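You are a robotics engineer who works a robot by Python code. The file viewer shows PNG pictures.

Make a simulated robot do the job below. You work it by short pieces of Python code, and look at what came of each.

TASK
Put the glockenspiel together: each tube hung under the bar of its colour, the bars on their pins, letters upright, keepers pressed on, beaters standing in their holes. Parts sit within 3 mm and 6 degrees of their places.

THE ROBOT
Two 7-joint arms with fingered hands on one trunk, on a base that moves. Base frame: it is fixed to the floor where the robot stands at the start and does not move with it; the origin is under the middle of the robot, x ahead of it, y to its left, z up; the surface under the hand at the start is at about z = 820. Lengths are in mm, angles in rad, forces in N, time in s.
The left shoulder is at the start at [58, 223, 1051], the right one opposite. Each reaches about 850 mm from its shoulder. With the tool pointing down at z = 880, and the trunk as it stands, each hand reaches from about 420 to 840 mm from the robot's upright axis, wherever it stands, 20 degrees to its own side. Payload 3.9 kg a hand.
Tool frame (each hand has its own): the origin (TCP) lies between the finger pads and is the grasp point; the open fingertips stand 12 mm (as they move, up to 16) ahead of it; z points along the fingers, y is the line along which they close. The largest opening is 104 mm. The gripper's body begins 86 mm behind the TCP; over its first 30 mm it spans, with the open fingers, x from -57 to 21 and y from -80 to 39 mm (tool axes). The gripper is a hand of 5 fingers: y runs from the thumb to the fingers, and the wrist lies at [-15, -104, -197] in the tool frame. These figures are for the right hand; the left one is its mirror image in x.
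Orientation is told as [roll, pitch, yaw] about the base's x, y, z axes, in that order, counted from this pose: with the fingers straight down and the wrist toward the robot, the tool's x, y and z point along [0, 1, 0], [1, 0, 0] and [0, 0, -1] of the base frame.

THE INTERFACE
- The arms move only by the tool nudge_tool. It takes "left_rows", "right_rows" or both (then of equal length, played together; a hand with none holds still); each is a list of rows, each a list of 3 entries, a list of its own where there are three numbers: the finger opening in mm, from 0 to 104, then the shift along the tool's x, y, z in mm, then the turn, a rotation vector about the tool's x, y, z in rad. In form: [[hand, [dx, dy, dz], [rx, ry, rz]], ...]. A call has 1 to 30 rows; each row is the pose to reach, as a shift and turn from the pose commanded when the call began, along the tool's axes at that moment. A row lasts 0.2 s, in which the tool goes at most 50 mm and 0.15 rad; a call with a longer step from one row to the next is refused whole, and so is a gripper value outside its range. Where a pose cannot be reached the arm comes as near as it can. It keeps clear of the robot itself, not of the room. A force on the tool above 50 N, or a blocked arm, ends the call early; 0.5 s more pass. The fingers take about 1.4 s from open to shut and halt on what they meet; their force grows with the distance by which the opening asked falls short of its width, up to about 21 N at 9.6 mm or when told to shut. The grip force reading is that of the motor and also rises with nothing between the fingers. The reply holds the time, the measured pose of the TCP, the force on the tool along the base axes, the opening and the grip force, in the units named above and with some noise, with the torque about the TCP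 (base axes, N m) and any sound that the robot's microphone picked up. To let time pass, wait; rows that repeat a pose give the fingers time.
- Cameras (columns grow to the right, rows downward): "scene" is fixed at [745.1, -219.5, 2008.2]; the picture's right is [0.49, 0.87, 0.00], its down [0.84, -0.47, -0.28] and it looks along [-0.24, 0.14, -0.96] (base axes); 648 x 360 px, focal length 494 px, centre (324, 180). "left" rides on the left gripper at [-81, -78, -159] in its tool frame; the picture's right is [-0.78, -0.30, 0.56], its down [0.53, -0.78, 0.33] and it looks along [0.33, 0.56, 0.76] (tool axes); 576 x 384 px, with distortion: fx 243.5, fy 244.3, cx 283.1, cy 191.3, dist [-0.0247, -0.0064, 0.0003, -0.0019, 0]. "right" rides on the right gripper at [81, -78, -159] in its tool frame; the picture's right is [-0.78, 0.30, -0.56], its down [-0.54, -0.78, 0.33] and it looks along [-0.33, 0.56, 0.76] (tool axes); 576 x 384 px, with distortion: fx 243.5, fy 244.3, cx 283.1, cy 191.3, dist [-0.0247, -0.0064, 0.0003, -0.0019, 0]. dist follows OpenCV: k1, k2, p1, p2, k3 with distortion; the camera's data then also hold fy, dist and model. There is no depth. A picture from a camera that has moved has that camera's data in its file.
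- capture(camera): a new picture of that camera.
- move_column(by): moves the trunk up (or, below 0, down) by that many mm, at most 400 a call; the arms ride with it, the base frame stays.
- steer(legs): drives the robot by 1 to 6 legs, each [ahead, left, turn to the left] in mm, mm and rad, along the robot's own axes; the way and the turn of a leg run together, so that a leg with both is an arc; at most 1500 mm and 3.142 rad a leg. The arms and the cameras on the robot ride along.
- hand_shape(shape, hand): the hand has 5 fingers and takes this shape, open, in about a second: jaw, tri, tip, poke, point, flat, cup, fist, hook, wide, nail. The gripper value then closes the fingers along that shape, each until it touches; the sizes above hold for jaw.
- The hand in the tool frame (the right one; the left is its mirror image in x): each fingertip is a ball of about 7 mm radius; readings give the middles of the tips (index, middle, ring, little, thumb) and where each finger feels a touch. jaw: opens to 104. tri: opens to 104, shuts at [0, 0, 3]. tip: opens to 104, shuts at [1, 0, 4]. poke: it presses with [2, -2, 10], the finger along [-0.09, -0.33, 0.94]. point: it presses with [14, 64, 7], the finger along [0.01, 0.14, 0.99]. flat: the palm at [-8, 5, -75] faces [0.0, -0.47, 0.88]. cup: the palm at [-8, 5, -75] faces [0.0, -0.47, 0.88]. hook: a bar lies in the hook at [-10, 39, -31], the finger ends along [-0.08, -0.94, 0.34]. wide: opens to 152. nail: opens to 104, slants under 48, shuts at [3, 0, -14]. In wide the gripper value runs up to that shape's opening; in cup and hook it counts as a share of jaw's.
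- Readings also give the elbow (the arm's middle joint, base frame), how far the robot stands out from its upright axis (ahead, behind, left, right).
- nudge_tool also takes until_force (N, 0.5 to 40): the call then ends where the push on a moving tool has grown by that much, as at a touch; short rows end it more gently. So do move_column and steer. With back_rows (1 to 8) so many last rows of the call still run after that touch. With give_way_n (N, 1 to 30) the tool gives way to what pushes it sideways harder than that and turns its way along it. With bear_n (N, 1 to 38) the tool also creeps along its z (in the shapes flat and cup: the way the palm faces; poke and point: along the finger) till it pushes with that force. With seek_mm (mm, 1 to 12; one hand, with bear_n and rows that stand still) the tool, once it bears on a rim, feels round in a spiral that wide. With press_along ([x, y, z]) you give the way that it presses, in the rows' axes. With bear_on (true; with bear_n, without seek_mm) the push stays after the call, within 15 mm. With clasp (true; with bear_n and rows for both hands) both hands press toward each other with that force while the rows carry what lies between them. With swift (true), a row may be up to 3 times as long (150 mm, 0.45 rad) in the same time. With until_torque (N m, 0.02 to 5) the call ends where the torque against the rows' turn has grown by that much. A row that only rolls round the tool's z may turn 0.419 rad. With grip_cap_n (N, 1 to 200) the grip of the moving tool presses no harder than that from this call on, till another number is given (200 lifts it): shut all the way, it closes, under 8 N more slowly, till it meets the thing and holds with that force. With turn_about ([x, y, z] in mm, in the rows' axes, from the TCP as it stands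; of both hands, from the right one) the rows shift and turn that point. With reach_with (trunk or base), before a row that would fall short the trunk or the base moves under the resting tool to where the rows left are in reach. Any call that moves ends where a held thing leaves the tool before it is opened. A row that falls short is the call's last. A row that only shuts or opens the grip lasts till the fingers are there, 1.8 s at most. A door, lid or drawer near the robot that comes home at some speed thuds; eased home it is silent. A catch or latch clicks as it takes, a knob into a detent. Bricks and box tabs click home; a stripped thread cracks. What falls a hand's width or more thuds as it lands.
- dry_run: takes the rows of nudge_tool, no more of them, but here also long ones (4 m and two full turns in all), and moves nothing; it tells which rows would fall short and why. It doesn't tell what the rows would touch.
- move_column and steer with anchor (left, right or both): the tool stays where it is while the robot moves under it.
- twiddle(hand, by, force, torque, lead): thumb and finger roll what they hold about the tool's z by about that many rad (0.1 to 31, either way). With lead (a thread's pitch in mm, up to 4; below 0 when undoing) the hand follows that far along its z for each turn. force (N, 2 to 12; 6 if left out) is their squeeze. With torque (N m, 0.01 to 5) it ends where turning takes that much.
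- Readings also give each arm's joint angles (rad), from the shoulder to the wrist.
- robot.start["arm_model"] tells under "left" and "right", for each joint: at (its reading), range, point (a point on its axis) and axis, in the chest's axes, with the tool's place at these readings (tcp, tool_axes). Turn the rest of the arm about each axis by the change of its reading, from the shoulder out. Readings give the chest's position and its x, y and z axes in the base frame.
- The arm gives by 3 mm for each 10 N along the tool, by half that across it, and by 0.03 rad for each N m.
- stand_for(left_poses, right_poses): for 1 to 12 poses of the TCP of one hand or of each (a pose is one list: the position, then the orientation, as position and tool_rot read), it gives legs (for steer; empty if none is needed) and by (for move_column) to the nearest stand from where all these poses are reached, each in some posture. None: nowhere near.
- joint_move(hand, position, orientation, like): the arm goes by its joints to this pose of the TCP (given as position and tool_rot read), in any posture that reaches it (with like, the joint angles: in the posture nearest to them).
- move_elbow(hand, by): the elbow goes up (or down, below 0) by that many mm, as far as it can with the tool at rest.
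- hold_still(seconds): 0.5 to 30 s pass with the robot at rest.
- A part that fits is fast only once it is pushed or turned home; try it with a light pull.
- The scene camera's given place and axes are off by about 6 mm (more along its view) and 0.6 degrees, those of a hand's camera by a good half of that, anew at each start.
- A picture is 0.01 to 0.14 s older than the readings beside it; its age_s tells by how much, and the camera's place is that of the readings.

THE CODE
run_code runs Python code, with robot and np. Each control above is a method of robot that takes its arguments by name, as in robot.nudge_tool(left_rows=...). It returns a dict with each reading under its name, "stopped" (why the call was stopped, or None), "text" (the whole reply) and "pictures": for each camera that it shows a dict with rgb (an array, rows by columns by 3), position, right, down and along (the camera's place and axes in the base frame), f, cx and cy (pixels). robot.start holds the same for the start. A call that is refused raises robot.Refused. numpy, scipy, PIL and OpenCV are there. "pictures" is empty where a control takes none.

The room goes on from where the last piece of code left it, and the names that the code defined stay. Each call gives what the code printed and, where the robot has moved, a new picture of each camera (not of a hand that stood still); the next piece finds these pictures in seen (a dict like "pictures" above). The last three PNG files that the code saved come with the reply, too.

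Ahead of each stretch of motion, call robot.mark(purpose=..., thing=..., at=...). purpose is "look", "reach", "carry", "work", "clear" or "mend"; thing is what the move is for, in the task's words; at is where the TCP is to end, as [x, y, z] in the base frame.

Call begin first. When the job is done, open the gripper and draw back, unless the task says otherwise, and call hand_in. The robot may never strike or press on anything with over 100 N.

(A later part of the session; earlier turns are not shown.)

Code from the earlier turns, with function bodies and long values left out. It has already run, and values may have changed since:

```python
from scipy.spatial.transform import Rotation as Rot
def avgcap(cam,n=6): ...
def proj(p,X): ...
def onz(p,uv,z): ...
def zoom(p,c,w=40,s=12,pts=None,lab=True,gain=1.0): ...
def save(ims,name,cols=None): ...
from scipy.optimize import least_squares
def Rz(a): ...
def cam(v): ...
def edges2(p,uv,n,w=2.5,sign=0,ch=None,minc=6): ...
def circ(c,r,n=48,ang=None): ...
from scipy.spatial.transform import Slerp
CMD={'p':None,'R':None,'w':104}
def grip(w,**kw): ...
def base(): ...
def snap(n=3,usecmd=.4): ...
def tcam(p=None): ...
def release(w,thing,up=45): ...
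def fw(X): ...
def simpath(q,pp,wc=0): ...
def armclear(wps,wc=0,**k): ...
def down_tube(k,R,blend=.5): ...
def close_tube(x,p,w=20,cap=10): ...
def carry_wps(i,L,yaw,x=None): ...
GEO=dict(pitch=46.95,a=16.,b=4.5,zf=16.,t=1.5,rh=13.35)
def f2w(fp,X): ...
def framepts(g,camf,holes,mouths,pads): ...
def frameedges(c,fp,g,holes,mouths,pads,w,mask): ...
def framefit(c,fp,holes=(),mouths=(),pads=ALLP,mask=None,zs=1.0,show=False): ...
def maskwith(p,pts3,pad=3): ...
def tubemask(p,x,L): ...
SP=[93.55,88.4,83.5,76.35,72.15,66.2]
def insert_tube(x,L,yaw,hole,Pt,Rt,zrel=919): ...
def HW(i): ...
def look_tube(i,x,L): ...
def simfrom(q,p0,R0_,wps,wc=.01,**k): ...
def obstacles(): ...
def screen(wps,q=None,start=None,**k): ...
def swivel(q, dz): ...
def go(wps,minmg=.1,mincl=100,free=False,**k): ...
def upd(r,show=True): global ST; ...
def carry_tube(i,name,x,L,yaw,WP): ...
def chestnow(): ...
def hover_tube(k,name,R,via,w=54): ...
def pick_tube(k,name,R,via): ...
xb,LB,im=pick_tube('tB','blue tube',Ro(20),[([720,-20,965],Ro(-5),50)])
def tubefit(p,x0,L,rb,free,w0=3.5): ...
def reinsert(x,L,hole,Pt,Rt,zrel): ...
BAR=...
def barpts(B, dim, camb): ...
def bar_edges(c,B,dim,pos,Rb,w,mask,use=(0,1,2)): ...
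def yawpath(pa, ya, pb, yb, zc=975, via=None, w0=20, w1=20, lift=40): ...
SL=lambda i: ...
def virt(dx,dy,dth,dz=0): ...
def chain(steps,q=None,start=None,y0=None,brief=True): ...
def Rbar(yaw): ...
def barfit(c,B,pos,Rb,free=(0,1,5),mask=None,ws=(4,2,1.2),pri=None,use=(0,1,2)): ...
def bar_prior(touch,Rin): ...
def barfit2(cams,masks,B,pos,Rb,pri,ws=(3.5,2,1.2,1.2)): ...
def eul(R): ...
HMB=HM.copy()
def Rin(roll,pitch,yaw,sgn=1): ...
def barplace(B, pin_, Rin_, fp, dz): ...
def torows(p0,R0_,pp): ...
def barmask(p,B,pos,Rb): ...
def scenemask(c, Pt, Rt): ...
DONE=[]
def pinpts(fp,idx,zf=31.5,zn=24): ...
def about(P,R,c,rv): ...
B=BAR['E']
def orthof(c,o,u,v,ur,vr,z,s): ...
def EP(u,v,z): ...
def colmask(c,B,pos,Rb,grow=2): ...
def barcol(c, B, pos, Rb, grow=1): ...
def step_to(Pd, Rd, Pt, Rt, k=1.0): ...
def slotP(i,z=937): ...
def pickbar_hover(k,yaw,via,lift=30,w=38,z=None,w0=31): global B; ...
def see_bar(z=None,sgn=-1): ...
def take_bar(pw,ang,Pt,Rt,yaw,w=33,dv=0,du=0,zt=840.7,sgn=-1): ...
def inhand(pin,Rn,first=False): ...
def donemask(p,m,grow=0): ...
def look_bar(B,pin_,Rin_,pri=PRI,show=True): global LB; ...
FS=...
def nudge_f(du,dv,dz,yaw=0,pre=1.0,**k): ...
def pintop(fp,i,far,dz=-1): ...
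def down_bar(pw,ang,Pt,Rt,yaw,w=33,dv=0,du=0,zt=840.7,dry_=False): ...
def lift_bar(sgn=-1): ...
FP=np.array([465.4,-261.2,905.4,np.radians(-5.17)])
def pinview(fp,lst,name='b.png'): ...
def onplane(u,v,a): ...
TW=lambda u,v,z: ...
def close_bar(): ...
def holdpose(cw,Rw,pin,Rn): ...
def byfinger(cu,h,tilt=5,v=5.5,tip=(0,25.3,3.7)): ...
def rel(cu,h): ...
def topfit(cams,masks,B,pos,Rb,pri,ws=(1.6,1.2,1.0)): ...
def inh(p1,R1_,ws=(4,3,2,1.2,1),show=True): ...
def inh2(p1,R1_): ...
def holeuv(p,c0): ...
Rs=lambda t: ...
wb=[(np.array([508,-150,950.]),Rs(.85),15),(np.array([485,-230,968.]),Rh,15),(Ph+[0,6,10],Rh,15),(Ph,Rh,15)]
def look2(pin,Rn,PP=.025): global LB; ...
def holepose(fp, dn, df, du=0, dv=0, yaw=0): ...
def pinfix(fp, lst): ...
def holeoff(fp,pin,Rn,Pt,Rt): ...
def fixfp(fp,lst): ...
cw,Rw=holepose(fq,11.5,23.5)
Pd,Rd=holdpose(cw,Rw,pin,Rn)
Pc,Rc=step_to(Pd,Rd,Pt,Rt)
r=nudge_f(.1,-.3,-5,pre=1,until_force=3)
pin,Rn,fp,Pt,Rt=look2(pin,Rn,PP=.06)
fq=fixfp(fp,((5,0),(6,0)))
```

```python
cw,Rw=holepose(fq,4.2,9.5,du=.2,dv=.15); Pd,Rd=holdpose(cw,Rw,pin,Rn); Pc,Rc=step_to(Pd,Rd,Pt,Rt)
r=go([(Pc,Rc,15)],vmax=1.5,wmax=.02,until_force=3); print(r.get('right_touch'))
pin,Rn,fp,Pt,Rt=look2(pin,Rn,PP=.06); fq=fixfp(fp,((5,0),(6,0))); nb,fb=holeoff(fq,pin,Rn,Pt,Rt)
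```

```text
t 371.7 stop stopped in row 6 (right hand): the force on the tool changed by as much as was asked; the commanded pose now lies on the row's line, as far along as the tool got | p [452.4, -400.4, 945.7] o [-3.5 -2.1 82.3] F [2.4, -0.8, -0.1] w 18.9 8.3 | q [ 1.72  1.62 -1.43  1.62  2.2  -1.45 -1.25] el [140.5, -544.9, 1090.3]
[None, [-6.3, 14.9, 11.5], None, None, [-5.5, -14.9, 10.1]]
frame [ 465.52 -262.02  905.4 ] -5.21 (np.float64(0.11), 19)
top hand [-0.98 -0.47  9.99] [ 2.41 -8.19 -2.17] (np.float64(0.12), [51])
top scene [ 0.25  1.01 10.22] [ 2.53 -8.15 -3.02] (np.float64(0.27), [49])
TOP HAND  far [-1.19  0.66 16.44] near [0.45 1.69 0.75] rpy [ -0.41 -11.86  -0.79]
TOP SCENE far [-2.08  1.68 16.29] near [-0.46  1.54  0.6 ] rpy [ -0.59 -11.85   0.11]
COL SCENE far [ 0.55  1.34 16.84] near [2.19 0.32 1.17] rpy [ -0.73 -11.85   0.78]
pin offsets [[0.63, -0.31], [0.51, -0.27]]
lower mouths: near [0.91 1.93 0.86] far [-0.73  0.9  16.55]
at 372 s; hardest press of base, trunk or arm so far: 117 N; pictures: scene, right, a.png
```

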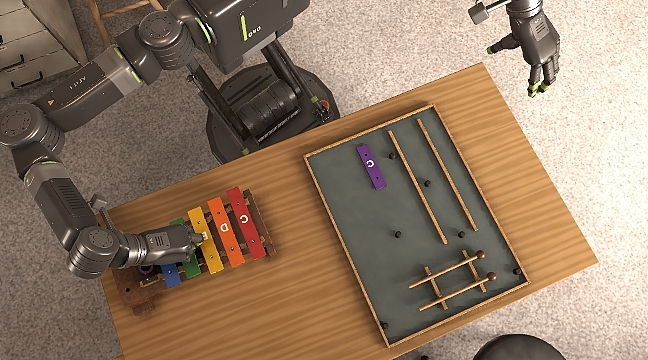

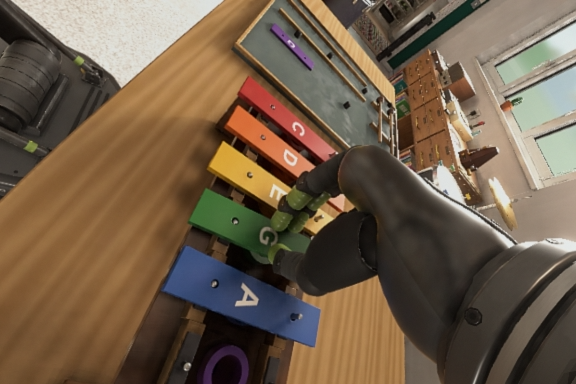

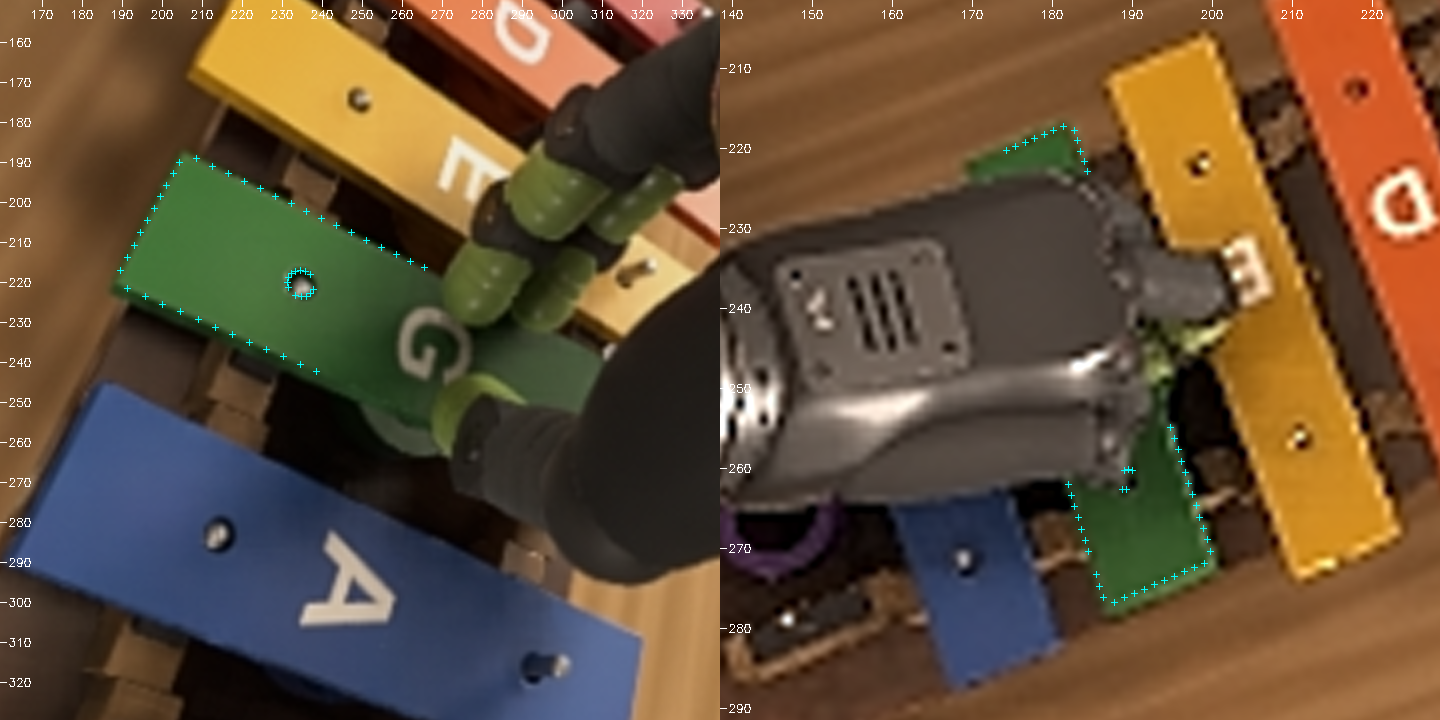

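```python
r=nudge_f(1.2,-.4,-2.5,pre=.3,until_force=4); print(r.get('right_touch'))
pin,Rn,fp,Pt,Rt=look2(pin,Rn,PP=.1); fq=fixfp(fp,((5,0),(6,0))); nb,fb=holeoff(fq,pin,Rn,Pt,Rt)
```

```text
t 372.6 stop None | p [452.6, -400.8, 941.6] o [-3.5 -2.1 82.3] F [0.6, 0.1, 0.7] w 18.9 7.9 | q [ 1.71  1.62 -1.44  1.61  2.2  -1.44 -1.26] el [140.5, -544.9, 1090.3]
[None, [-5.5, 15.2, 11.6], None, None, [-5.6, -15.8, 9.7]]
frame [ 465.61 -262.32  905.4 ] -5.21 (np.float64(0.13), 21)
top hand [-0.99 -0.44 10.02] [ 2.43 -4.56 -1.53] (np.float64(0.1), [50])
top scene [-0.82  0.45 10.07] [ 2.56 -4.49 -3.1 ] (np.float64(0.31), [52])
TOP HAND  far [1.400e-01 1.000e-02 1.115e+01] near [0.94 1.74 0.27] rpy [-0.41 -8.19 -1.31]
TOP SCENE far [ 0.4   0.57 11.21] near [1.18 0.16 0.35] rpy [-0.64 -8.18  0.31]
COL SCENE far [-1.59 -1.08 10.94] near [-0.81 -0.43  0.07] rpy [-0.52 -8.19 -0.49]
pin offsets [[0.63, 0.05], [0.71, -0.17]]
lower mouths: near [0.98 1.74 0.32] far [ 0.18  0.02 11.2 ]
at 373 s; hardest press of base, trunk or arm so far: 117 N; pictures: scene, a.png
```

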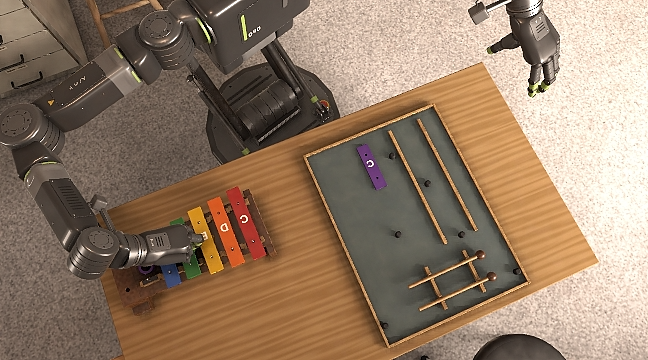

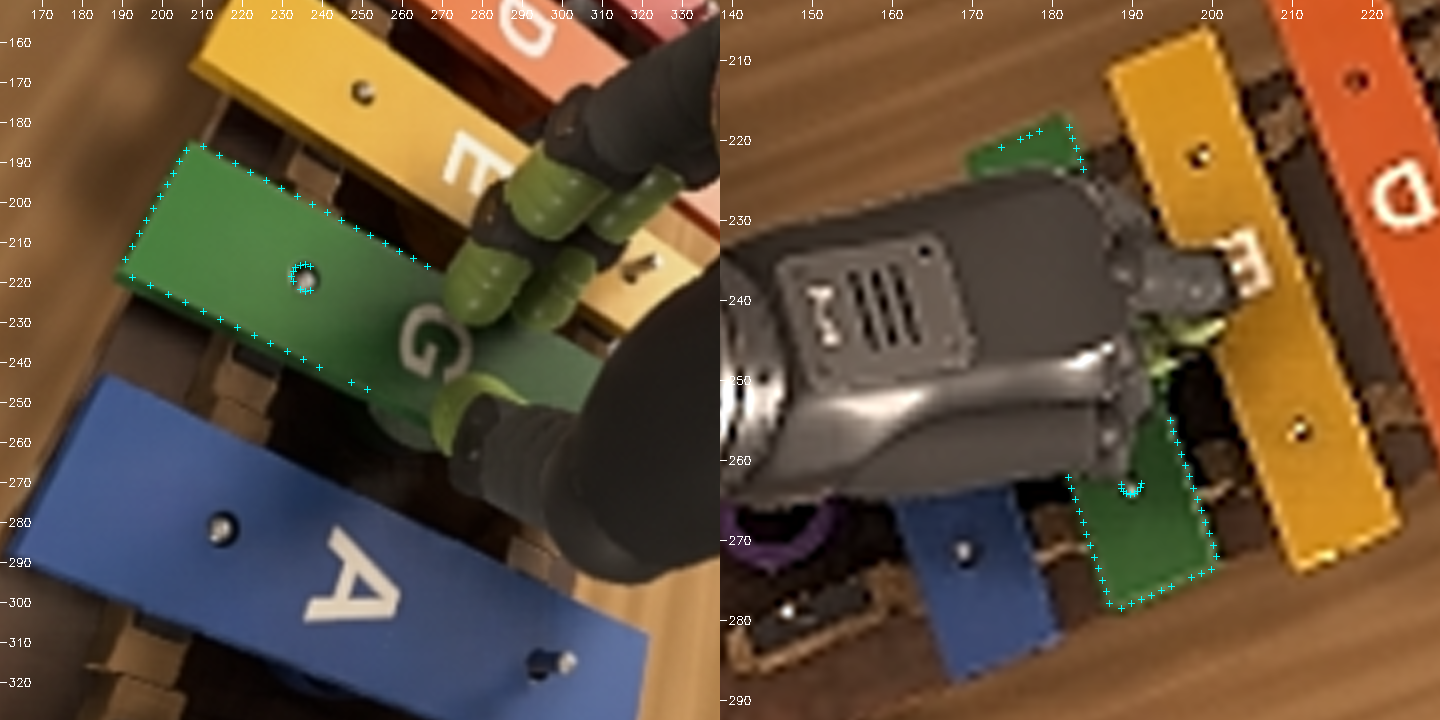

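```python
p0,R0_=base(); r=go([(p0+[0,0,-4],Rot.from_rotvec(Rz(FP[3])@[0,.04,0]).as_matrix()@R0_,15)],vmax=2,until_force=3)
p0,R0_=release(27,'green G bar',up=30); DONE.append('G')
wp=pickbar_hover('c',84.3,[470,-130,975],lift=32,w=33,w0=27); print(screen(wp))
robot.mark(purpose='reach',thing='purple C bar',at=[468,75,841])
r=go(wp,rad=18,hold=1)
pw,ang,Pt,Rt=see_bar()
s=cam(avgcap('scene',6)); save([zoom(s,proj(s,slotP(4))[0],55,8)],'b.png')
down_bar(pw,ang,Pt,Rt,ang+90,dry_=True)
```

```text
t 374.3 stop stopped in row 4 (right hand): the held thing left the tool; the commanded pose is now the measured one | p [451.6, -399.2, 936.9] o [-1.3 -2.  82.2] F [0.3, 0.1, 0.0] w 14.0 7.4 | q [ 1.7   1.6  -1.44  1.59  2.21 -1.47 -1.25] el [151.0, -546.0, 1088.7]
t 375.2 stop None | p [451.6, -399.3, 936.8] o [-1.3 -2.  82.2] F [-0.6, 0.2, -0.5] w 27.5 0.1 | q [ 1.7   1.6  -1.44  1.59  2.21 -1.47 -1.25] el [151.0, -546.0, 1088.7]
{'elbow': 140, 'link': 133, 'mg': np.float64(0.49), 'j': 6, 'err': np.float64(0.0), 'q': array([ 1.61,  0.57, -1.56,  1.72,  1.61, -0.87, -0.17]), 'el': array([ 384., -329., 1065.])}
t 379.4 stop None | p [467.9, 73.6, 866.6] o [ 0.1 -2.5 84.2] F [-0.2, 0.8, -0.6] w 33.0 0.1 | q [ 1.63  0.59 -1.57  1.75  1.61 -0.86 -0.15] el [385.9, -334.2, 1070.4]
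bar [468.02  75.44 834.85] -5.82 (np.float64(0.13), 55) tool [467.15  74.33 865.73] in tool [-0.74 -0.15 30.9 ]
{'elbow': 128, 'link': 117, 'mg': np.float64(0.79), 'j': 4, 'err': np.float64(0.0), 'q': array([ 1.58,  0.58, -1.59,  1.72,  1.57, -0.82, -0.17]), 'el': array([ 385., -328., 1053.])}
at 379 s; hardest press of base, trunk or arm so far: 117 N; pictures: scene, right, a.png, b.png
```

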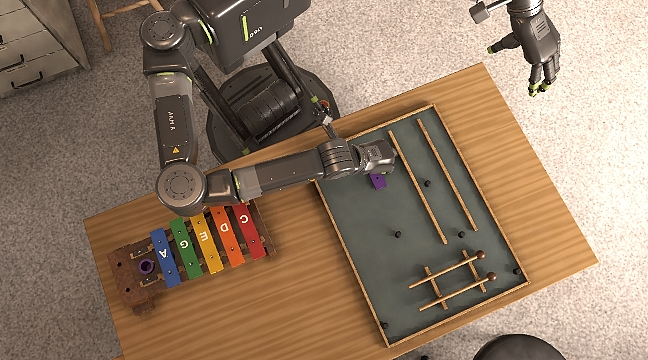

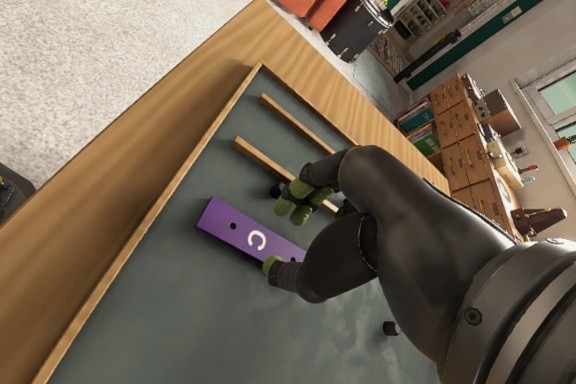

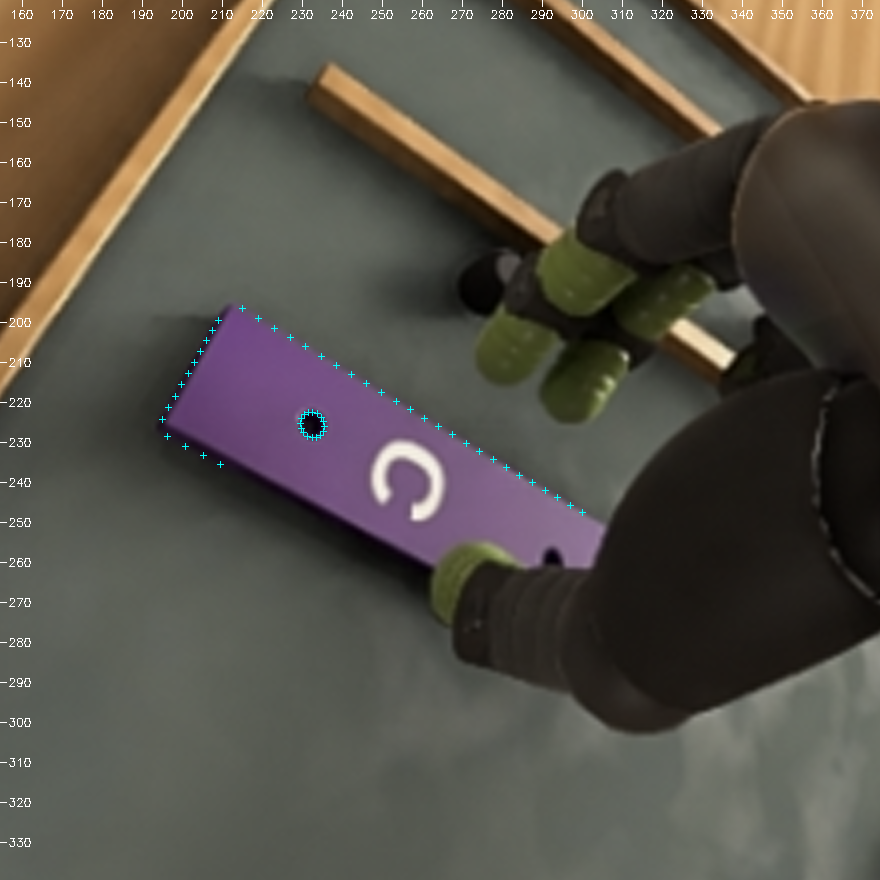

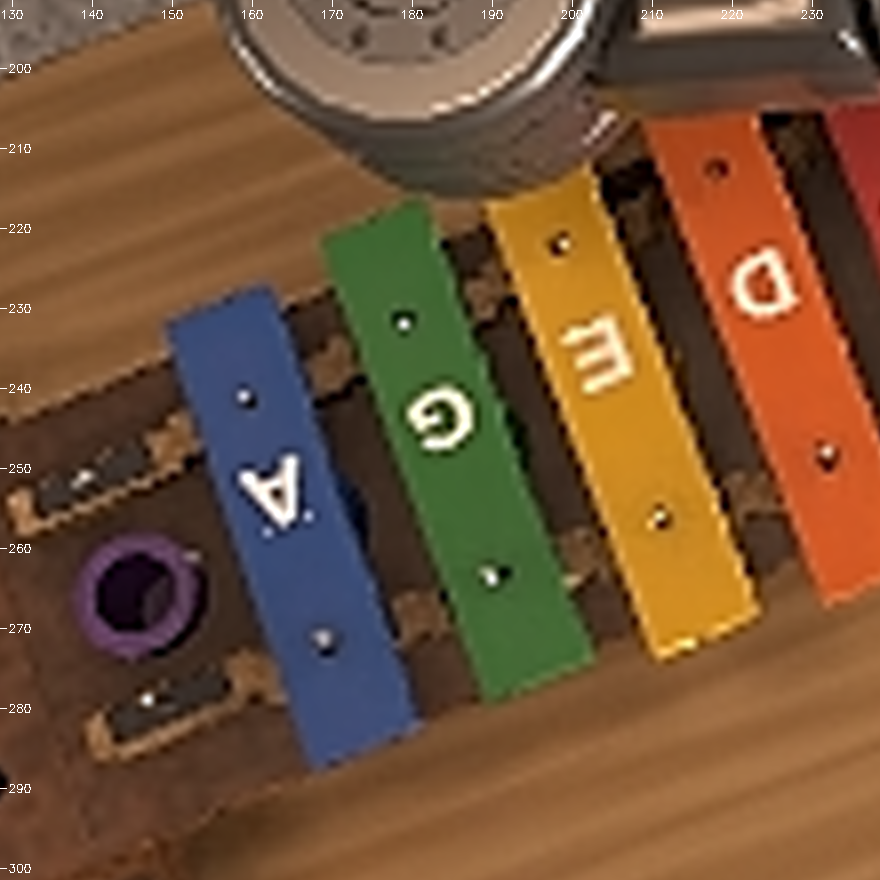

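```python
a=np.radians(ang); Rd=Rbar(ang+90); Pd=pw-Rd@np.array([-1,-.3,7.2]); Pc,Rc=step_to(Pd,Rd,Pt,Rt)
r=go([(Pc+[0,0,10],Rc,33),(Pc,Rc,33)],vmax=4.5,rad=2,until_force=2.5)
r=grip(15,grip_cap_n=8,bear_n=4); print(r.get('right_touch'))
f=np.array(r['right_fingertips'])
if f[0,1]-f[4,1]>31.5 or r['right_grip_force']<6.5:
    r=upd(robot.nudge_tool(right_rows=[[15,[0,0,0],[0,0,0]]]*4,bear_n=3.5)); CMD['p']=None; print(r['right_fingertips'],r.get('right_touch'))
p,a,b=inh2(np.array([-1,-.5,9]),Rin(2.4,0,-1,-1))
```

```text
t 381.2 stop None | p [467.4, 76.9, 841.0] o [ 0.1 -2.5 84.2] F [0.1, 0.1, 1.4] w 33.3 0.0 | q [ 1.59  0.58 -1.59  1.73  1.57 -0.83 -0.16] el [387.2, -328.1, 1055.7]
t 382.5 stop None | p [467.3, 76.9, 841.0] o [ 0.1 -2.5 84.3] F [-1.0, -0.4, 4.3] w 25.0 5.0 | q [ 1.59  0.58 -1.59  1.73  1.57 -0.83 -0.16] el [385.6, -328.4, 1052.0]
   tips [[9.8, 17.5, 4.0], [-8.9, 17.9, 4.5], [-25.0, -7.1, -60.1], [-35.8, -7.5, -66.4], [0.1, -20.8, 3.7]]
[[9.7, 14.0, 7.9], [-9.2, 14.0, 8.4], None, None, [-0.5, -15.8, 6.4]]
t 383.5 stop None | p [467.4, 76.9, 841.0] o [ 0.1 -2.5 84.3] F [-0.8, -0.6, 3.6] w 25.0 4.7 | q [ 1.59  0.58 -1.59  1.73  1.57 -0.83 -0.16] el [385.6, -328.4, 1052.0]
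[[9.8, 17.5, 4.0], [-8.9, 17.9, 4.5], [-25.4, -5.9, -60.7], [-37.0, -7.1, -66.2], [0.1, -20.8, 3.7]] [[9.0, 13.8, 7.6], [-9.3, 14.1, 8.2], None, None, [-1.1, -15.9, 5.8]]
colour fit [-1.9  -0.05  9.41] [2.38 0.29 0.29] (np.float64(0.11), [44])
top fit    [-1.58 -0.36  8.74] [2.39 0.3  0.32] (np.float64(0.11), [56]) touch [[9.0, 13.8, 7.6], [-9.3, 14.1, 8.2], None, None, [-1.1, -15.9, 5.8]] tips [[9.8, 17.5, 4.0], [-8.9, 17.9, 4.5], [0.1, -20.8, 3.7]]
at 384 s; hardest press of base, trunk or arm so far: 117 N; pictures: scene, right
```

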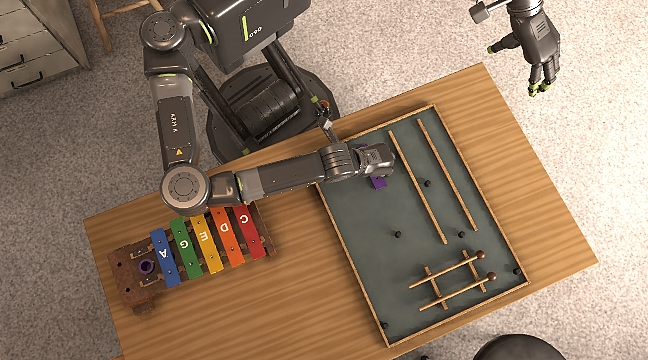

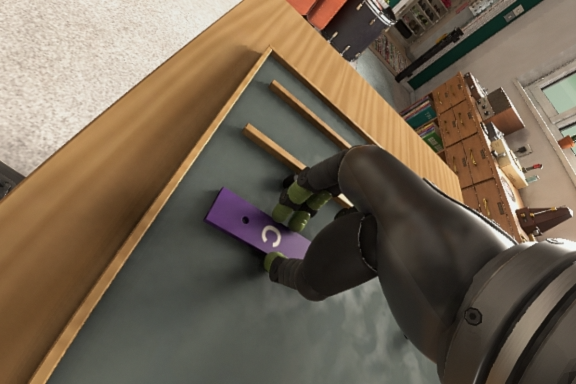

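```python
r=upd(robot.nudge_tool(right_rows=[[15,[0,0,0],[0,0,0]]]*4,bear_n=2.4)); CMD['p']=None; print(r['right_fingertips'],r.get('right_touch'),r.get('right_mean force'))
p,a,b=inh2(np.array([-1,-.5,9]),Rin(2.4,0,-1,-1))
```

```text
t 384.8 stop None | p [467.3, 76.3, 843.1] o [ 0.  -2.6 84.1] F [-0.2, -0.5, 6.0] w 22.3 6.1 | q [ 1.59  0.58 -1.59  1.74  1.57 -0.83 -0.16] el [385.4, -326.5, 1056.0]
[[8.6, 15.2, 3.7], [-9.3, 17.2, 2.8], [-25.5, -4.7, -61.9], [-37.1, -7.0, -66.2], [-2.0, -17.8, 2.3]] [[7.8, 13.5, 8.6], [-9.4, 14.0, 8.8], None, None, [-1.1, -15.9, 8.2]] [-0.48, -1.14, 4.33]
colour fit [-1.96 -0.39  9.64] [ 2.4  -0.48  0.43] (np.float64(0.09), [44])
top fit    [-1.76 -0.31  9.6 ] [2.4  0.27 0.06] (np.float64(0.08), [57]) touch [[7.8, 13.5, 8.6], [-9.4, 14.0, 8.8], None, None, [-1.1, -15.9, 8.2]] tips [[8.6, 15.2, 3.7], [-9.3, 17.2, 2.8], [-2.0, -17.8, 2.3]]
at 385 s; hardest press of base, trunk or arm so far: 117 N; pictures: scene
```

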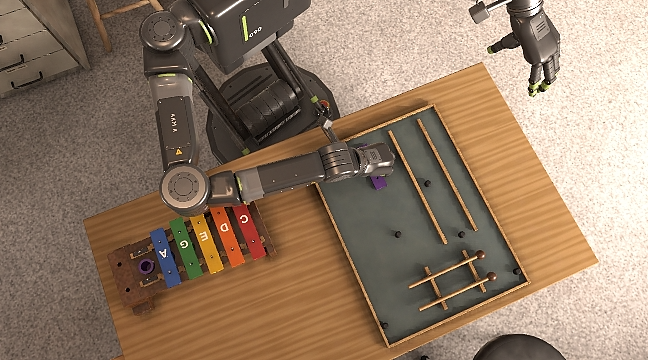

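```python
r=upd(robot.nudge_tool(right_rows=[[15,[0,0,0],[0,0,0]]]*4,bear_n=3.3)); CMD['p']=None; print(r['right_fingertips'],r.get('right_touch'),r.get('right_mean force'))
p,a,b=inh2(np.array([-1,-.5,9]),Rin(2.4,0,-1,-1))
```

```text
t 385.8 stop None | p [468.1, 77.5, 842.9] o [ 0.1 -2.5 84.2] F [-0.9, -0.2, 4.6] w 19.5 7.9 | q [ 1.59  0.58 -1.59  1.73  1.57 -0.83 -0.16] el [385.4, -326.5, 1056.0]
[[7.6, 14.0, 2.8], [-9.6, 15.8, 5.0], [-25.4, -4.1, -65.1], [-36.9, -5.7, -69.5], [-0.1, -15.3, 1.6]] [[11.4, 14.0, 10.1], [-5.1, 14.3, 10.7], None, None, [-3.4, -15.6, 9.9]] [-0.24, -0.61, 3.55]
colour fit [-1.43 -1.09  9.64] [ 2.39 -0.8   0.55] (np.float64(0.1), [43])
top fit    [-1.36 -0.77  9.88] [ 2.42 -0.2   0.11] (np.float64(0.08), [57]) touch [[11.4, 14.0, 10.1], [-5.1, 14.3, 10.7], None, None, [-3.4, -15.6, 9.9]] tips [[7.6, 14.0, 2.8], [-9.6, 15.8, 5.0], [-0.1, -15.3, 1.6]]
at 386 s; hardest press of base, trunk or arm so far: 117 N; pictures: scene
```

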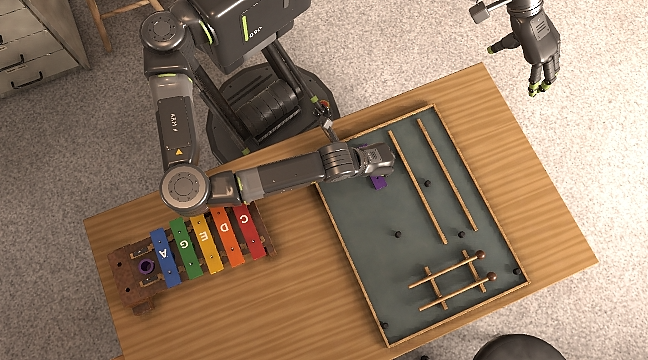

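```python
p0,R0_=base(); robot.mark(purpose='carry',thing=B['name'],at=slotP(6).round().tolist())
r=go([(p0+[0,0,5],R0_,15)],vmax=2)
pin,Rn=np.array([-1.3,-.8,9.8]),Rin(2.3,-.5,-2,-1)
cw,Rw=holepose(FP,23,25); Ph,Rh=holdpose(cw,Rw,pin,Rn)
wa=[(p0+[2,-15,24],R0_,15),(np.array([480,-80,882.]),R0_,15)]; wb=[(np.array([478,-135,950.]),R0_,15),(np.array([470,-230,970.]),Rh,15),(Ph+[0,6,8],Rh,15),(Ph,Rh,15)]
print(screen(wa),screen(wa+wb))
r=go(wa,vmax=14,rad=10,hold=1)
p,a,b=inh2(pin,Rn)
```

```text
t 386.8 stop None | p [466.2, 78.4, 845.5] o [ 0.1 -2.5 84.2] F [0.8, 0.5, -0.3] w 19.3 8.8 | q [ 1.6   0.58 -1.58  1.74  1.57 -0.83 -0.15] el [383.3, -328.8, 1059.4]
{'elbow': 138, 'link': 130, 'mg': np.float64(0.66), 'j': 4, 'err': np.float64(0.0), 'q': array([ 1.59,  1.  , -1.48,  1.86,  1.84, -0.97, -0.52]), 'el': array([ 315., -446., 1068.])} {'elbow': 138, 'link': 131, 'mg': np.float64(0.27), 'j': 6, 'err': np.float64(0.0), 'q': array([ 1.68,  1.59, -1.33,  1.26,  2.2 , -1.73, -1.47]), 'el': array([ 150., -543., 1091.])}
t 390.8 stop None | p [481.0, -81.3, 880.1] o [ 0.1 -2.5 84.3] F [-0.4, -0.1, -0.7] w 19.2 8.2 | q [ 1.58  1.   -1.47  1.86  1.83 -0.97 -0.52] el [317.4, -447.7, 1068.9]
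colour fit [-1.43 -1.4   9.56] [ 2.32 -1.57 -2.4 ] (np.float64(0.12), [45])
top fit    [-1.68 -0.52 10.8 ] [ 2.36 -0.5  -3.08] (np.float64(0.1), [56]) touch [[11.4, 12.7, 11.3], [-8.5, 13.7, 11.0], None, None, [-5.9, -15.6, 10.4]] tips [[7.7, 12.9, 3.2], [-9.6, 15.8, 5.0], [-0.2, -14.3, 1.8]]
at 391 s; hardest press of base, trunk or arm so far: 117 N; pictures: scene, right
```

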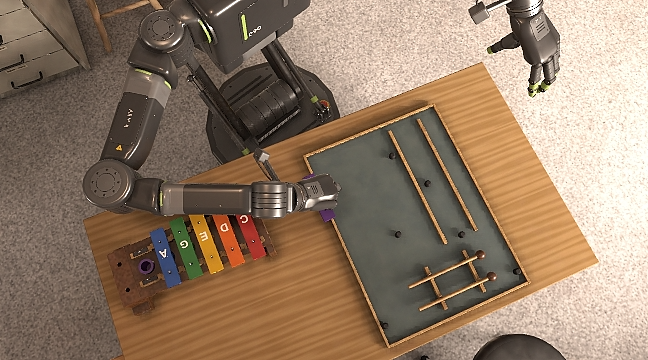

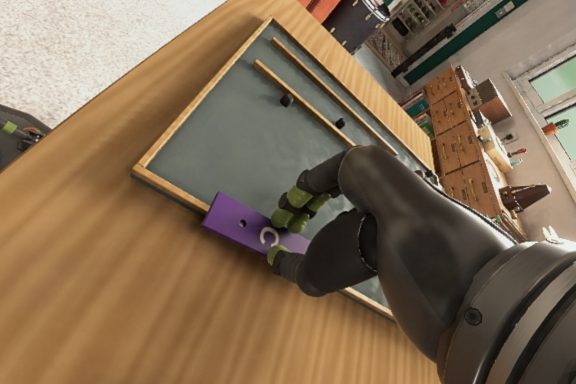

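```python
pin,Rn=np.array([-1.5,-1,9.9]),Rin(2.3,-.8,-2.8,-1)
cw,Rw=holepose(FP,14.5,23.5,du=.3); Ph,Rh=holdpose(cw,Rw,pin,Rn); p0,R0_=base(); sl=Slerp([0,1],Rot.from_matrix([R0_,Rh])); Rs=lambda t:sl(t).as_matrix()
wb=[(np.array([478,-135,950.]),Rs(.1),15),(np.array([470,-230,972.]),Rs(.3),15),(Ph+[0,25,16],Rs(.8),15),(Ph+[0,0,8],Rh,15),(Ph,Rh,15)]; print(Ph,screen(wb))
r=go(wb,vmax=18,wmax=.06,rad=14,hold=1); print(r.get('right_touch'))
pin,Rn,fp,Pt,Rt=look2(pin,Rn)
pinview(fp,((4,0),(5,0),(5,1),(3,0)))
```

```text
[ 441.0853122  -492.87581062  954.65961682] {'elbow': 179, 'link': 154, 'mg': np.float64(0.39), 'j': 6, 'err': np.float64(0.0), 'q': array([ 1.65,  1.67, -1.35,  1.36,  2.23, -1.6 , -1.52]), 'el': array([ 124., -549., 1094.])}
t 397.5 stop None | p [444.2, -490.9, 953.7] o [-6.9 -2.8 82.4] F [-0.3, 0.7, -0.8] w 19.2 7.8 | q [ 1.56  1.67 -1.25  1.36  2.24 -1.6  -1.52] el [125.5, -549.2, 1092.3]
[[11.5, 12.4, 11.1], [-11.0, 14.0, 10.8], None, None, [-5.9, -15.4, 10.0]]
frame [ 460.32 -260.91  905.4 ] -3.73 (np.float64(0.04), 6)
top hand [-1.55 -0.84  9.97] [ 2.64 -1.18 -3.47] (np.float64(0.12), [52])
top scene [-2.18  0.36 10.01] [ 2.62 -1.22 -2.53] (np.float64(0.22), [43])
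TOP HAND  far [ 0.29  0.65 22.74] near [ 0.98  1.53 13.23] rpy [-0.28 -8.26 -0.77]
TOP SCENE far [ 1.99  1.77 22.94] near [ 2.68  2.   13.42] rpy [-0.15 -8.27 -0.2 ]
COL SCENE far [ 0.7   0.5  22.76] near [ 1.4  -0.72 13.24] rpy [-0.33 -8.26  1.07]
at 398 s; hardest press of base, trunk or arm so far: 117 N; pictures: scene, right, a.png, b.png
```

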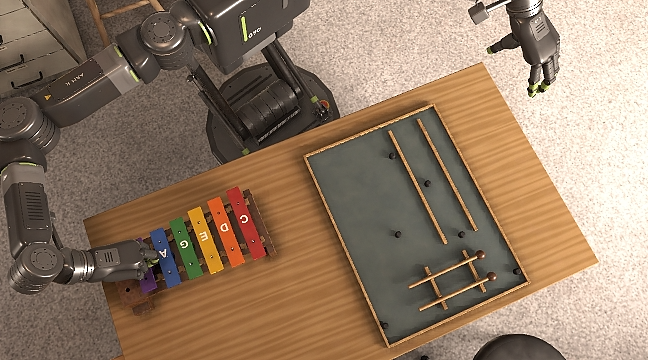

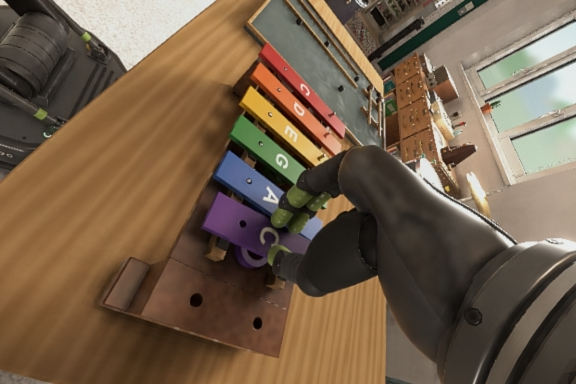

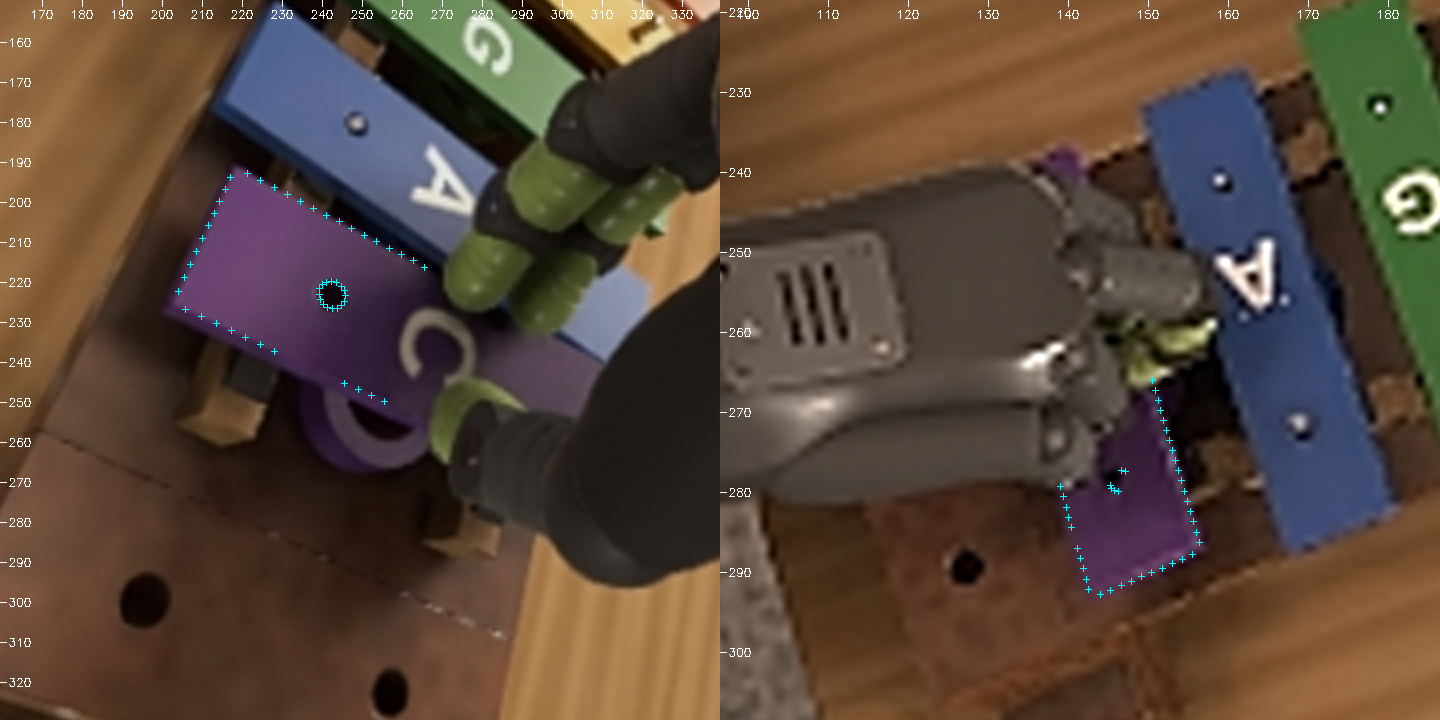

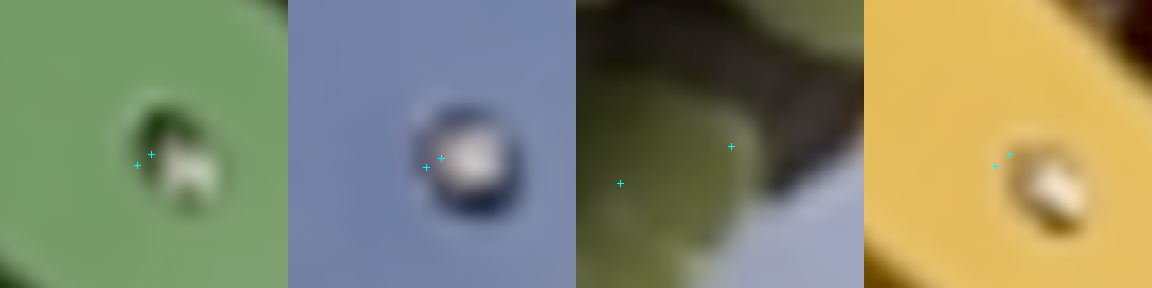

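```python
BH=np.array([[30.0,-288.7,0],[-29.6,-288.7,0]])
def holecirc(c,X,r_,w=2.5):
    X=X.copy()
    for ww in (w,1.5,1):
        P_,N_=circ(X,r_,24); uv=proj(c,P_); t_=proj(c,P_+.1*np.cross(N_,[0,0,1.]))-uv; t_/=np.linalg.norm(t_,axis=1,keepdims=True); nn=np.c_[t_[:,1],-t_[:,0]]; nn*=np.sign(((proj(c,P_+.1*N_)-uv)*nn).sum(1))[:,None]
        e_,_,ok=edges2(c,uv,nn,ww,1,None,4)
        sol=least_squares(lambda y:((proj(c,circ(X+[y[0],y[1],0],r_+y[2],24)[0])-e_)*nn).sum(1)[ok],[0,0,0],loss='soft_l1',f_scale=.2); X[:2]+=sol.x[:2]; r_+=sol.x[2]
    return X,r_
def frame6(fp0=None):
    fp0=FP if fp0 is None else fp0; c=cam(LB['p']); Xs=[];Ms=[]
    for h in BH:
        X,r_=holecirc(c,f2w(fp0,h)[0],3.6); Xs.append(X); Ms.append(h)
    d_=pinfix(fp0,((5,0),)); Xs.append(pintop(fp0,5,0,-1.5)+Rz(fp0[3])@np.r_[d_[0]-[.3,0],0]); Ms.append([-SP[4]/2,-GEO['pitch']*4,22.5])
    Xs=np.array(Xs); Ms=np.array(Ms)
    sol=least_squares(lambda y:np.r_[(f2w(np.r_[y[:2],fp0[2],y[2]],Ms)-Xs)[:,:2].ravel()/.3,(y[2]-fp0[3])/.003],fp0[[0,1,3]]); f=np.r_[sol.x[:2],fp0[2],sol.x[2]]
    print('frame6',f[:3].round(2),np.degrees(f[3]).round(2),'res',(sol.fun[:6]*.3).round(2),'r',round(r_,2)); return f
fq=frame6(); nb,fb=holeoff(fq,pin,Rn,Pt,Rt)
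```

```text
pin offsets [[1.18, -0.1]]
frame6 [ 466.46 -261.67  905.4 ] -5.31 res [ 0.04 -0.03  0.22  0.19 -0.27 -0.16] r 4.81
lower mouths: near [ 1.93  0.91 13.28] far [ 1.24  1.84 22.8 ]
at 398 s; hardest press of base, trunk or arm so far: 117 N; pictures: none, as the robot has not moved
```

```python
r=nudge_f(-1.4,-1.2,-2.6,yaw=-.55,pre=2,hold=1)
pin,Rn,fp,Pt,Rt=look2(pin,Rn); fq=frame6(fq); nb,fb=holeoff(fq,pin,Rn,Pt,Rt)
```

```text
t 398.5 stop None | p [443.1, -493.3, 950.9] o [-6.9 -2.8 81.9] F [1.1, -0.1, -0.7] w 19.2 8.1 | q [ 1.56  1.68 -1.26  1.37  2.24 -1.59 -1.52] el [123.8, -549.2, 1093.4]
frame [ 523.64 -266.82  905.4 ] -3.83 (np.float64(0.0), 0)
top hand [-1.57 -0.75 10.02] [ 2.67 -1.22 -3.53] (np.float64(0.11), [52])
top scene [-1.36  0.27 10.07] [ 2.63 -1.31 -1.55] (np.float64(0.34), [52])
TOP HAND  far [-63.98   0.94  20.26] near [-63.28   2.19  10.73] rpy [-0.29 -8.28 -1.09]
TOP SCENE far [ 0.08 -0.44 20.34] near [ 0.8   1.48 10.8 ] rpy [ 0.   -8.28 -1.69]
COL SCENE far [-0.9  -1.23 20.2 ] near [-0.21 -1.36 10.67] rpy [-0.26 -8.28  0.11]
pin offsets [[0.42, 0.63]]
frame6 [ 466.74 -261.47  905.4 ] -5.38 res [-0.06  0.04  0.17  0.32 -0.11 -0.36] r 4.79
lower mouths: near [ 0.88 -0.34 10.78] far [ 0.18  0.19 20.31]
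at 399 s; hardest press of base, trunk or arm so far: 117 N; pictures: scene, a.png
```

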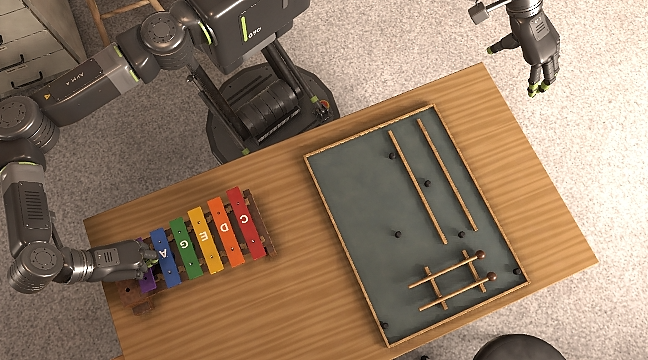

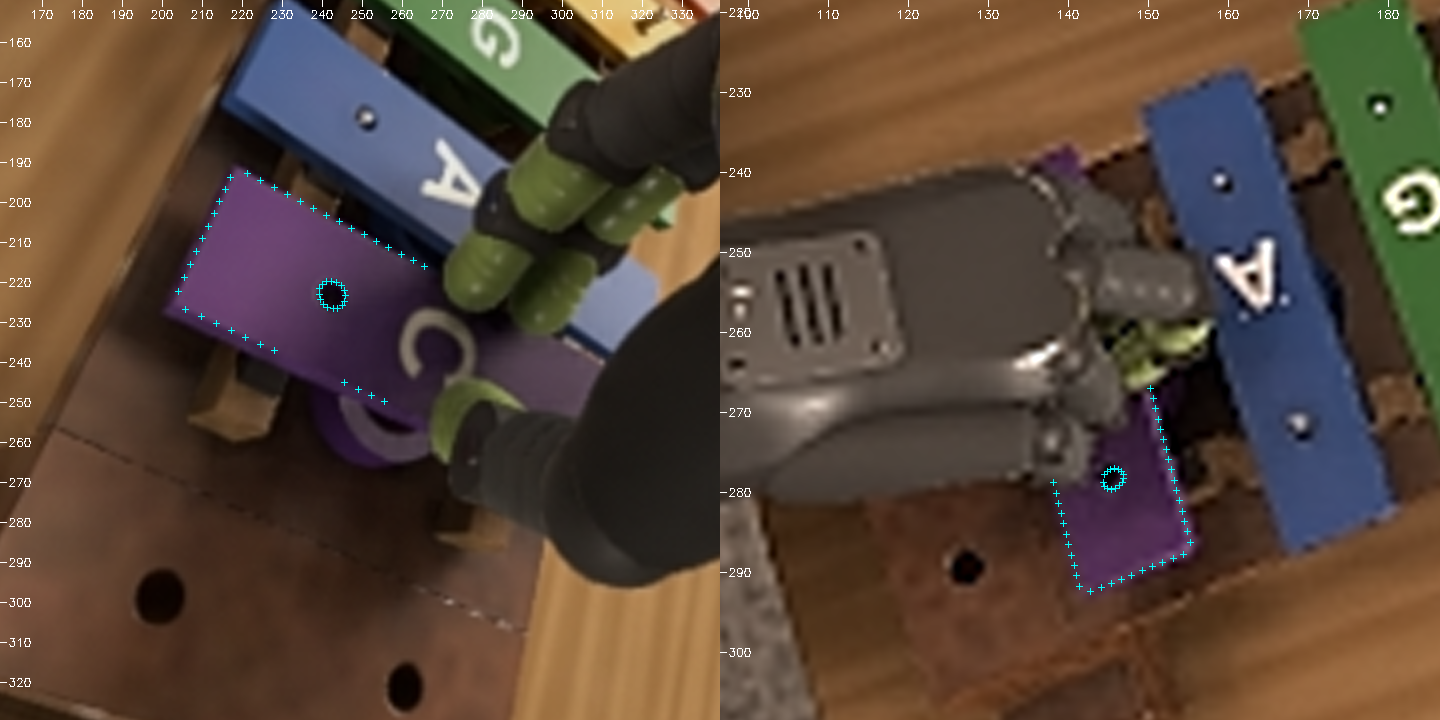

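```python
r=nudge_f(-.35,.2,-6.8,pre=1,until_force=3); print(r.get('right_touch'))
pin,Rn,fp,Pt,Rt=look2(pin,Rn,PP=.08); fq=frame6(fq); nb,fb=holeoff(fq,pin,Rn,Pt,Rt)
```

```text
t 400.0 stop stopped in row 5 (right hand): the force on the tool changed by as much as was asked; the commanded pose now lies on the row's line, as far along as the tool got | p [440.9, -493.5, 947.4] o [-6.8 -2.8 82. ] F [0.2, 0.2, -0.7] w 19.2 7.8 | q [ 1.55  1.69 -1.27  1.38  2.25 -1.58 -1.52] el [118.9, -550.1, 1096.5]
[[11.5, 13.1, 11.6], [-10.9, 13.2, 10.4], None, None, [-6.2, -16.0, 10.1]]
frame [ 404.48 -255.11  905.4 ] 0.41 (np.float64(0.0), 0)
top hand [-1.56 -0.82 10.06] [ 2.66 -0.92 -3.51] (np.float64(0.13), [51])
top scene [-1.69  0.42 10.12] [ 2.64 -0.98 -2.22] (np.float64(0.22), [45])
TOP HAND  far [36.63 -9.08 15.56] near [37.53 -3.02  6.47] rpy [-0.26 -7.89 -5.3 ]
TOP SCENE far [-0.88 -0.36 15.68] near [-0.25  0.72  6.59] rpy [-0.09 -7.89 -0.95]
COL SCENE far [-2.11 -1.71 15.51] near [-1.47 -2.89  6.43] rpy [-0.36 -7.88  1.04]
pin offsets [[0.74, -0.27]]
frame6 [ 467.21 -262.07  905.4 ] -5.48 res [ 0.09 -0.15  0.17  0.35 -0.25 -0.2 ] r 4.75
lower mouths: near [-0.65 -0.4   6.52] far [-1.28  0.28 15.6 ]
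at 400 s; hardest press of base, trunk or arm so far: 117 N; pictures: scene, right, a.png
```

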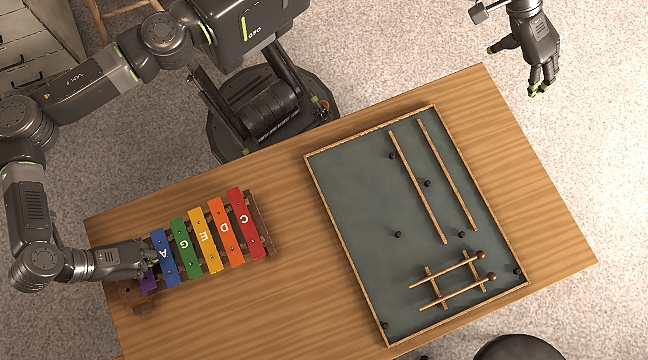

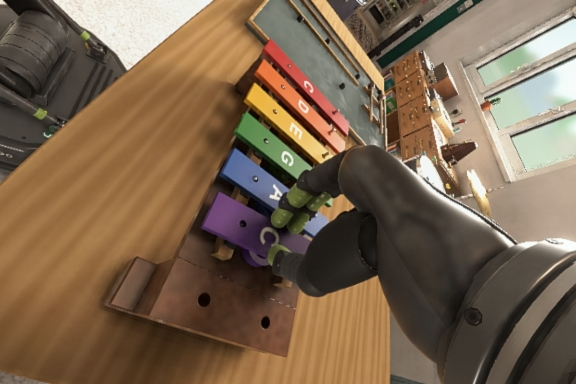

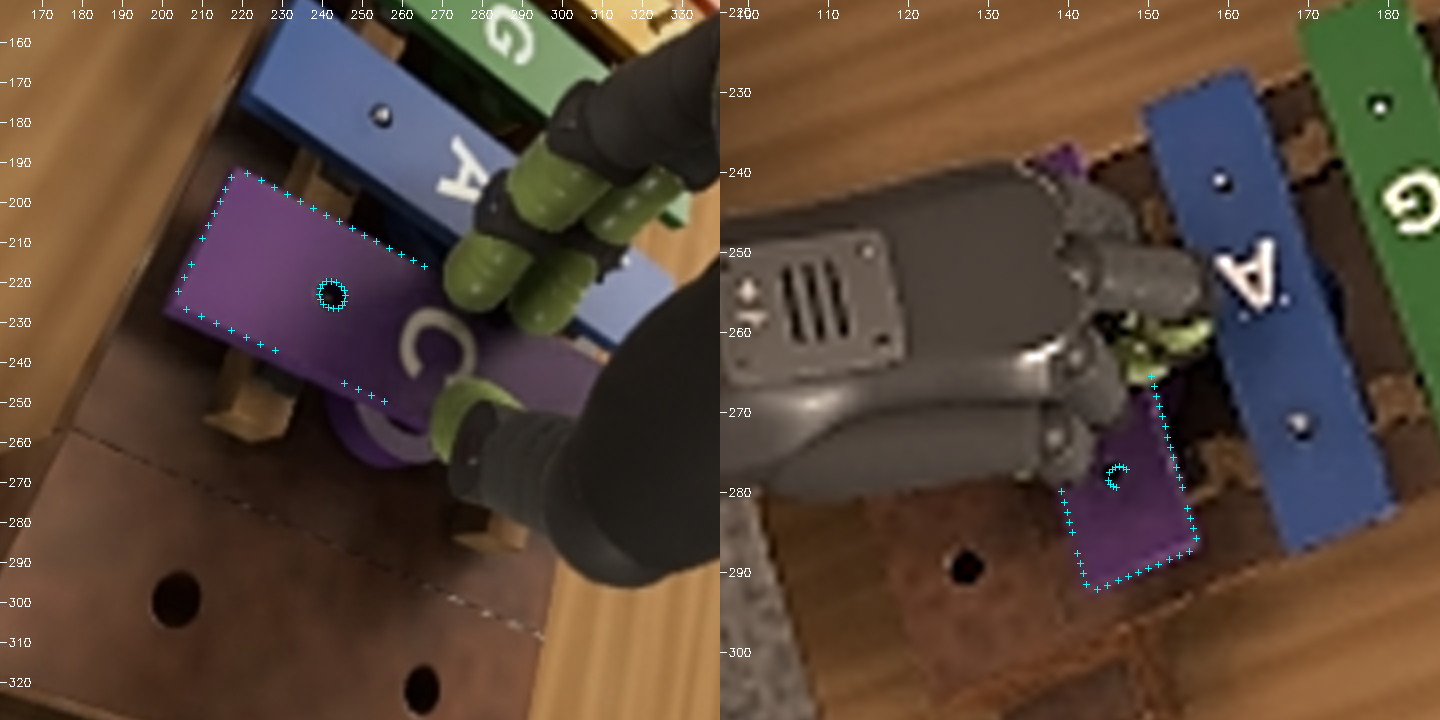

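```python
r=nudge_f(1.1,0,-4.5,pre=.2,until_force=4); print(r.get('right_touch'))
pin,Rn,fp,Pt,Rt=look2(pin,Rn,PP=.08); fq=frame6(fq); nb,fb=holeoff(fq,pin,Rn,Pt,Rt)
```

```text
t 401.0 stop None | p [442.7, -494.0, 942.6] o [-6.9 -2.8 82. ] F [0.6, 0.0, 0.2] w 19.2 8.3 | q [ 1.54  1.68 -1.28  1.37  2.25 -1.57 -1.53] el [125.7, -551.2, 1091.9]
[[11.4, 12.7, 11.1], [-10.7, 14.0, 11.2], None, None, [-5.6, -15.9, 9.9]]
frame [ 465.4 -261.2  905.4] -5.17 (np.float64(0.0), 0)
top hand [-1.61 -0.66 10.09] [ 2.64 -0.9  -3.76] (np.float64(0.12), [43])
top scene [-2.07  0.73 10.15] [ 2.62 -0.98 -2.13] (np.float64(0.34), [48])
TOP HAND  far [-0.02 -0.29 11.18] near [ 0.62 -0.93  2.02] rpy [-0.23 -7.96  0.56]
TOP SCENE far [ 0.78 -0.13 11.35] near [1.43 1.03 2.18] rpy [-0.   -7.96 -1.02]
COL SCENE far [-0.75 -1.33 11.14] near [-0.1  -2.43  1.98] rpy [-0.27 -7.95  0.96]
pin offsets [[-0.64, -0.84]]
frame6 [ 465.72 -262.36  905.4 ] -5.28 res [-0.1  -0.32 -0.05  0.06  0.15  0.27] r 4.76
lower mouths: near [1.35 0.13 2.06] far [ 0.71  0.9  11.23]
at 401 s; hardest press of base, trunk or arm so far: 117 N; pictures: scene, right, a.png
```

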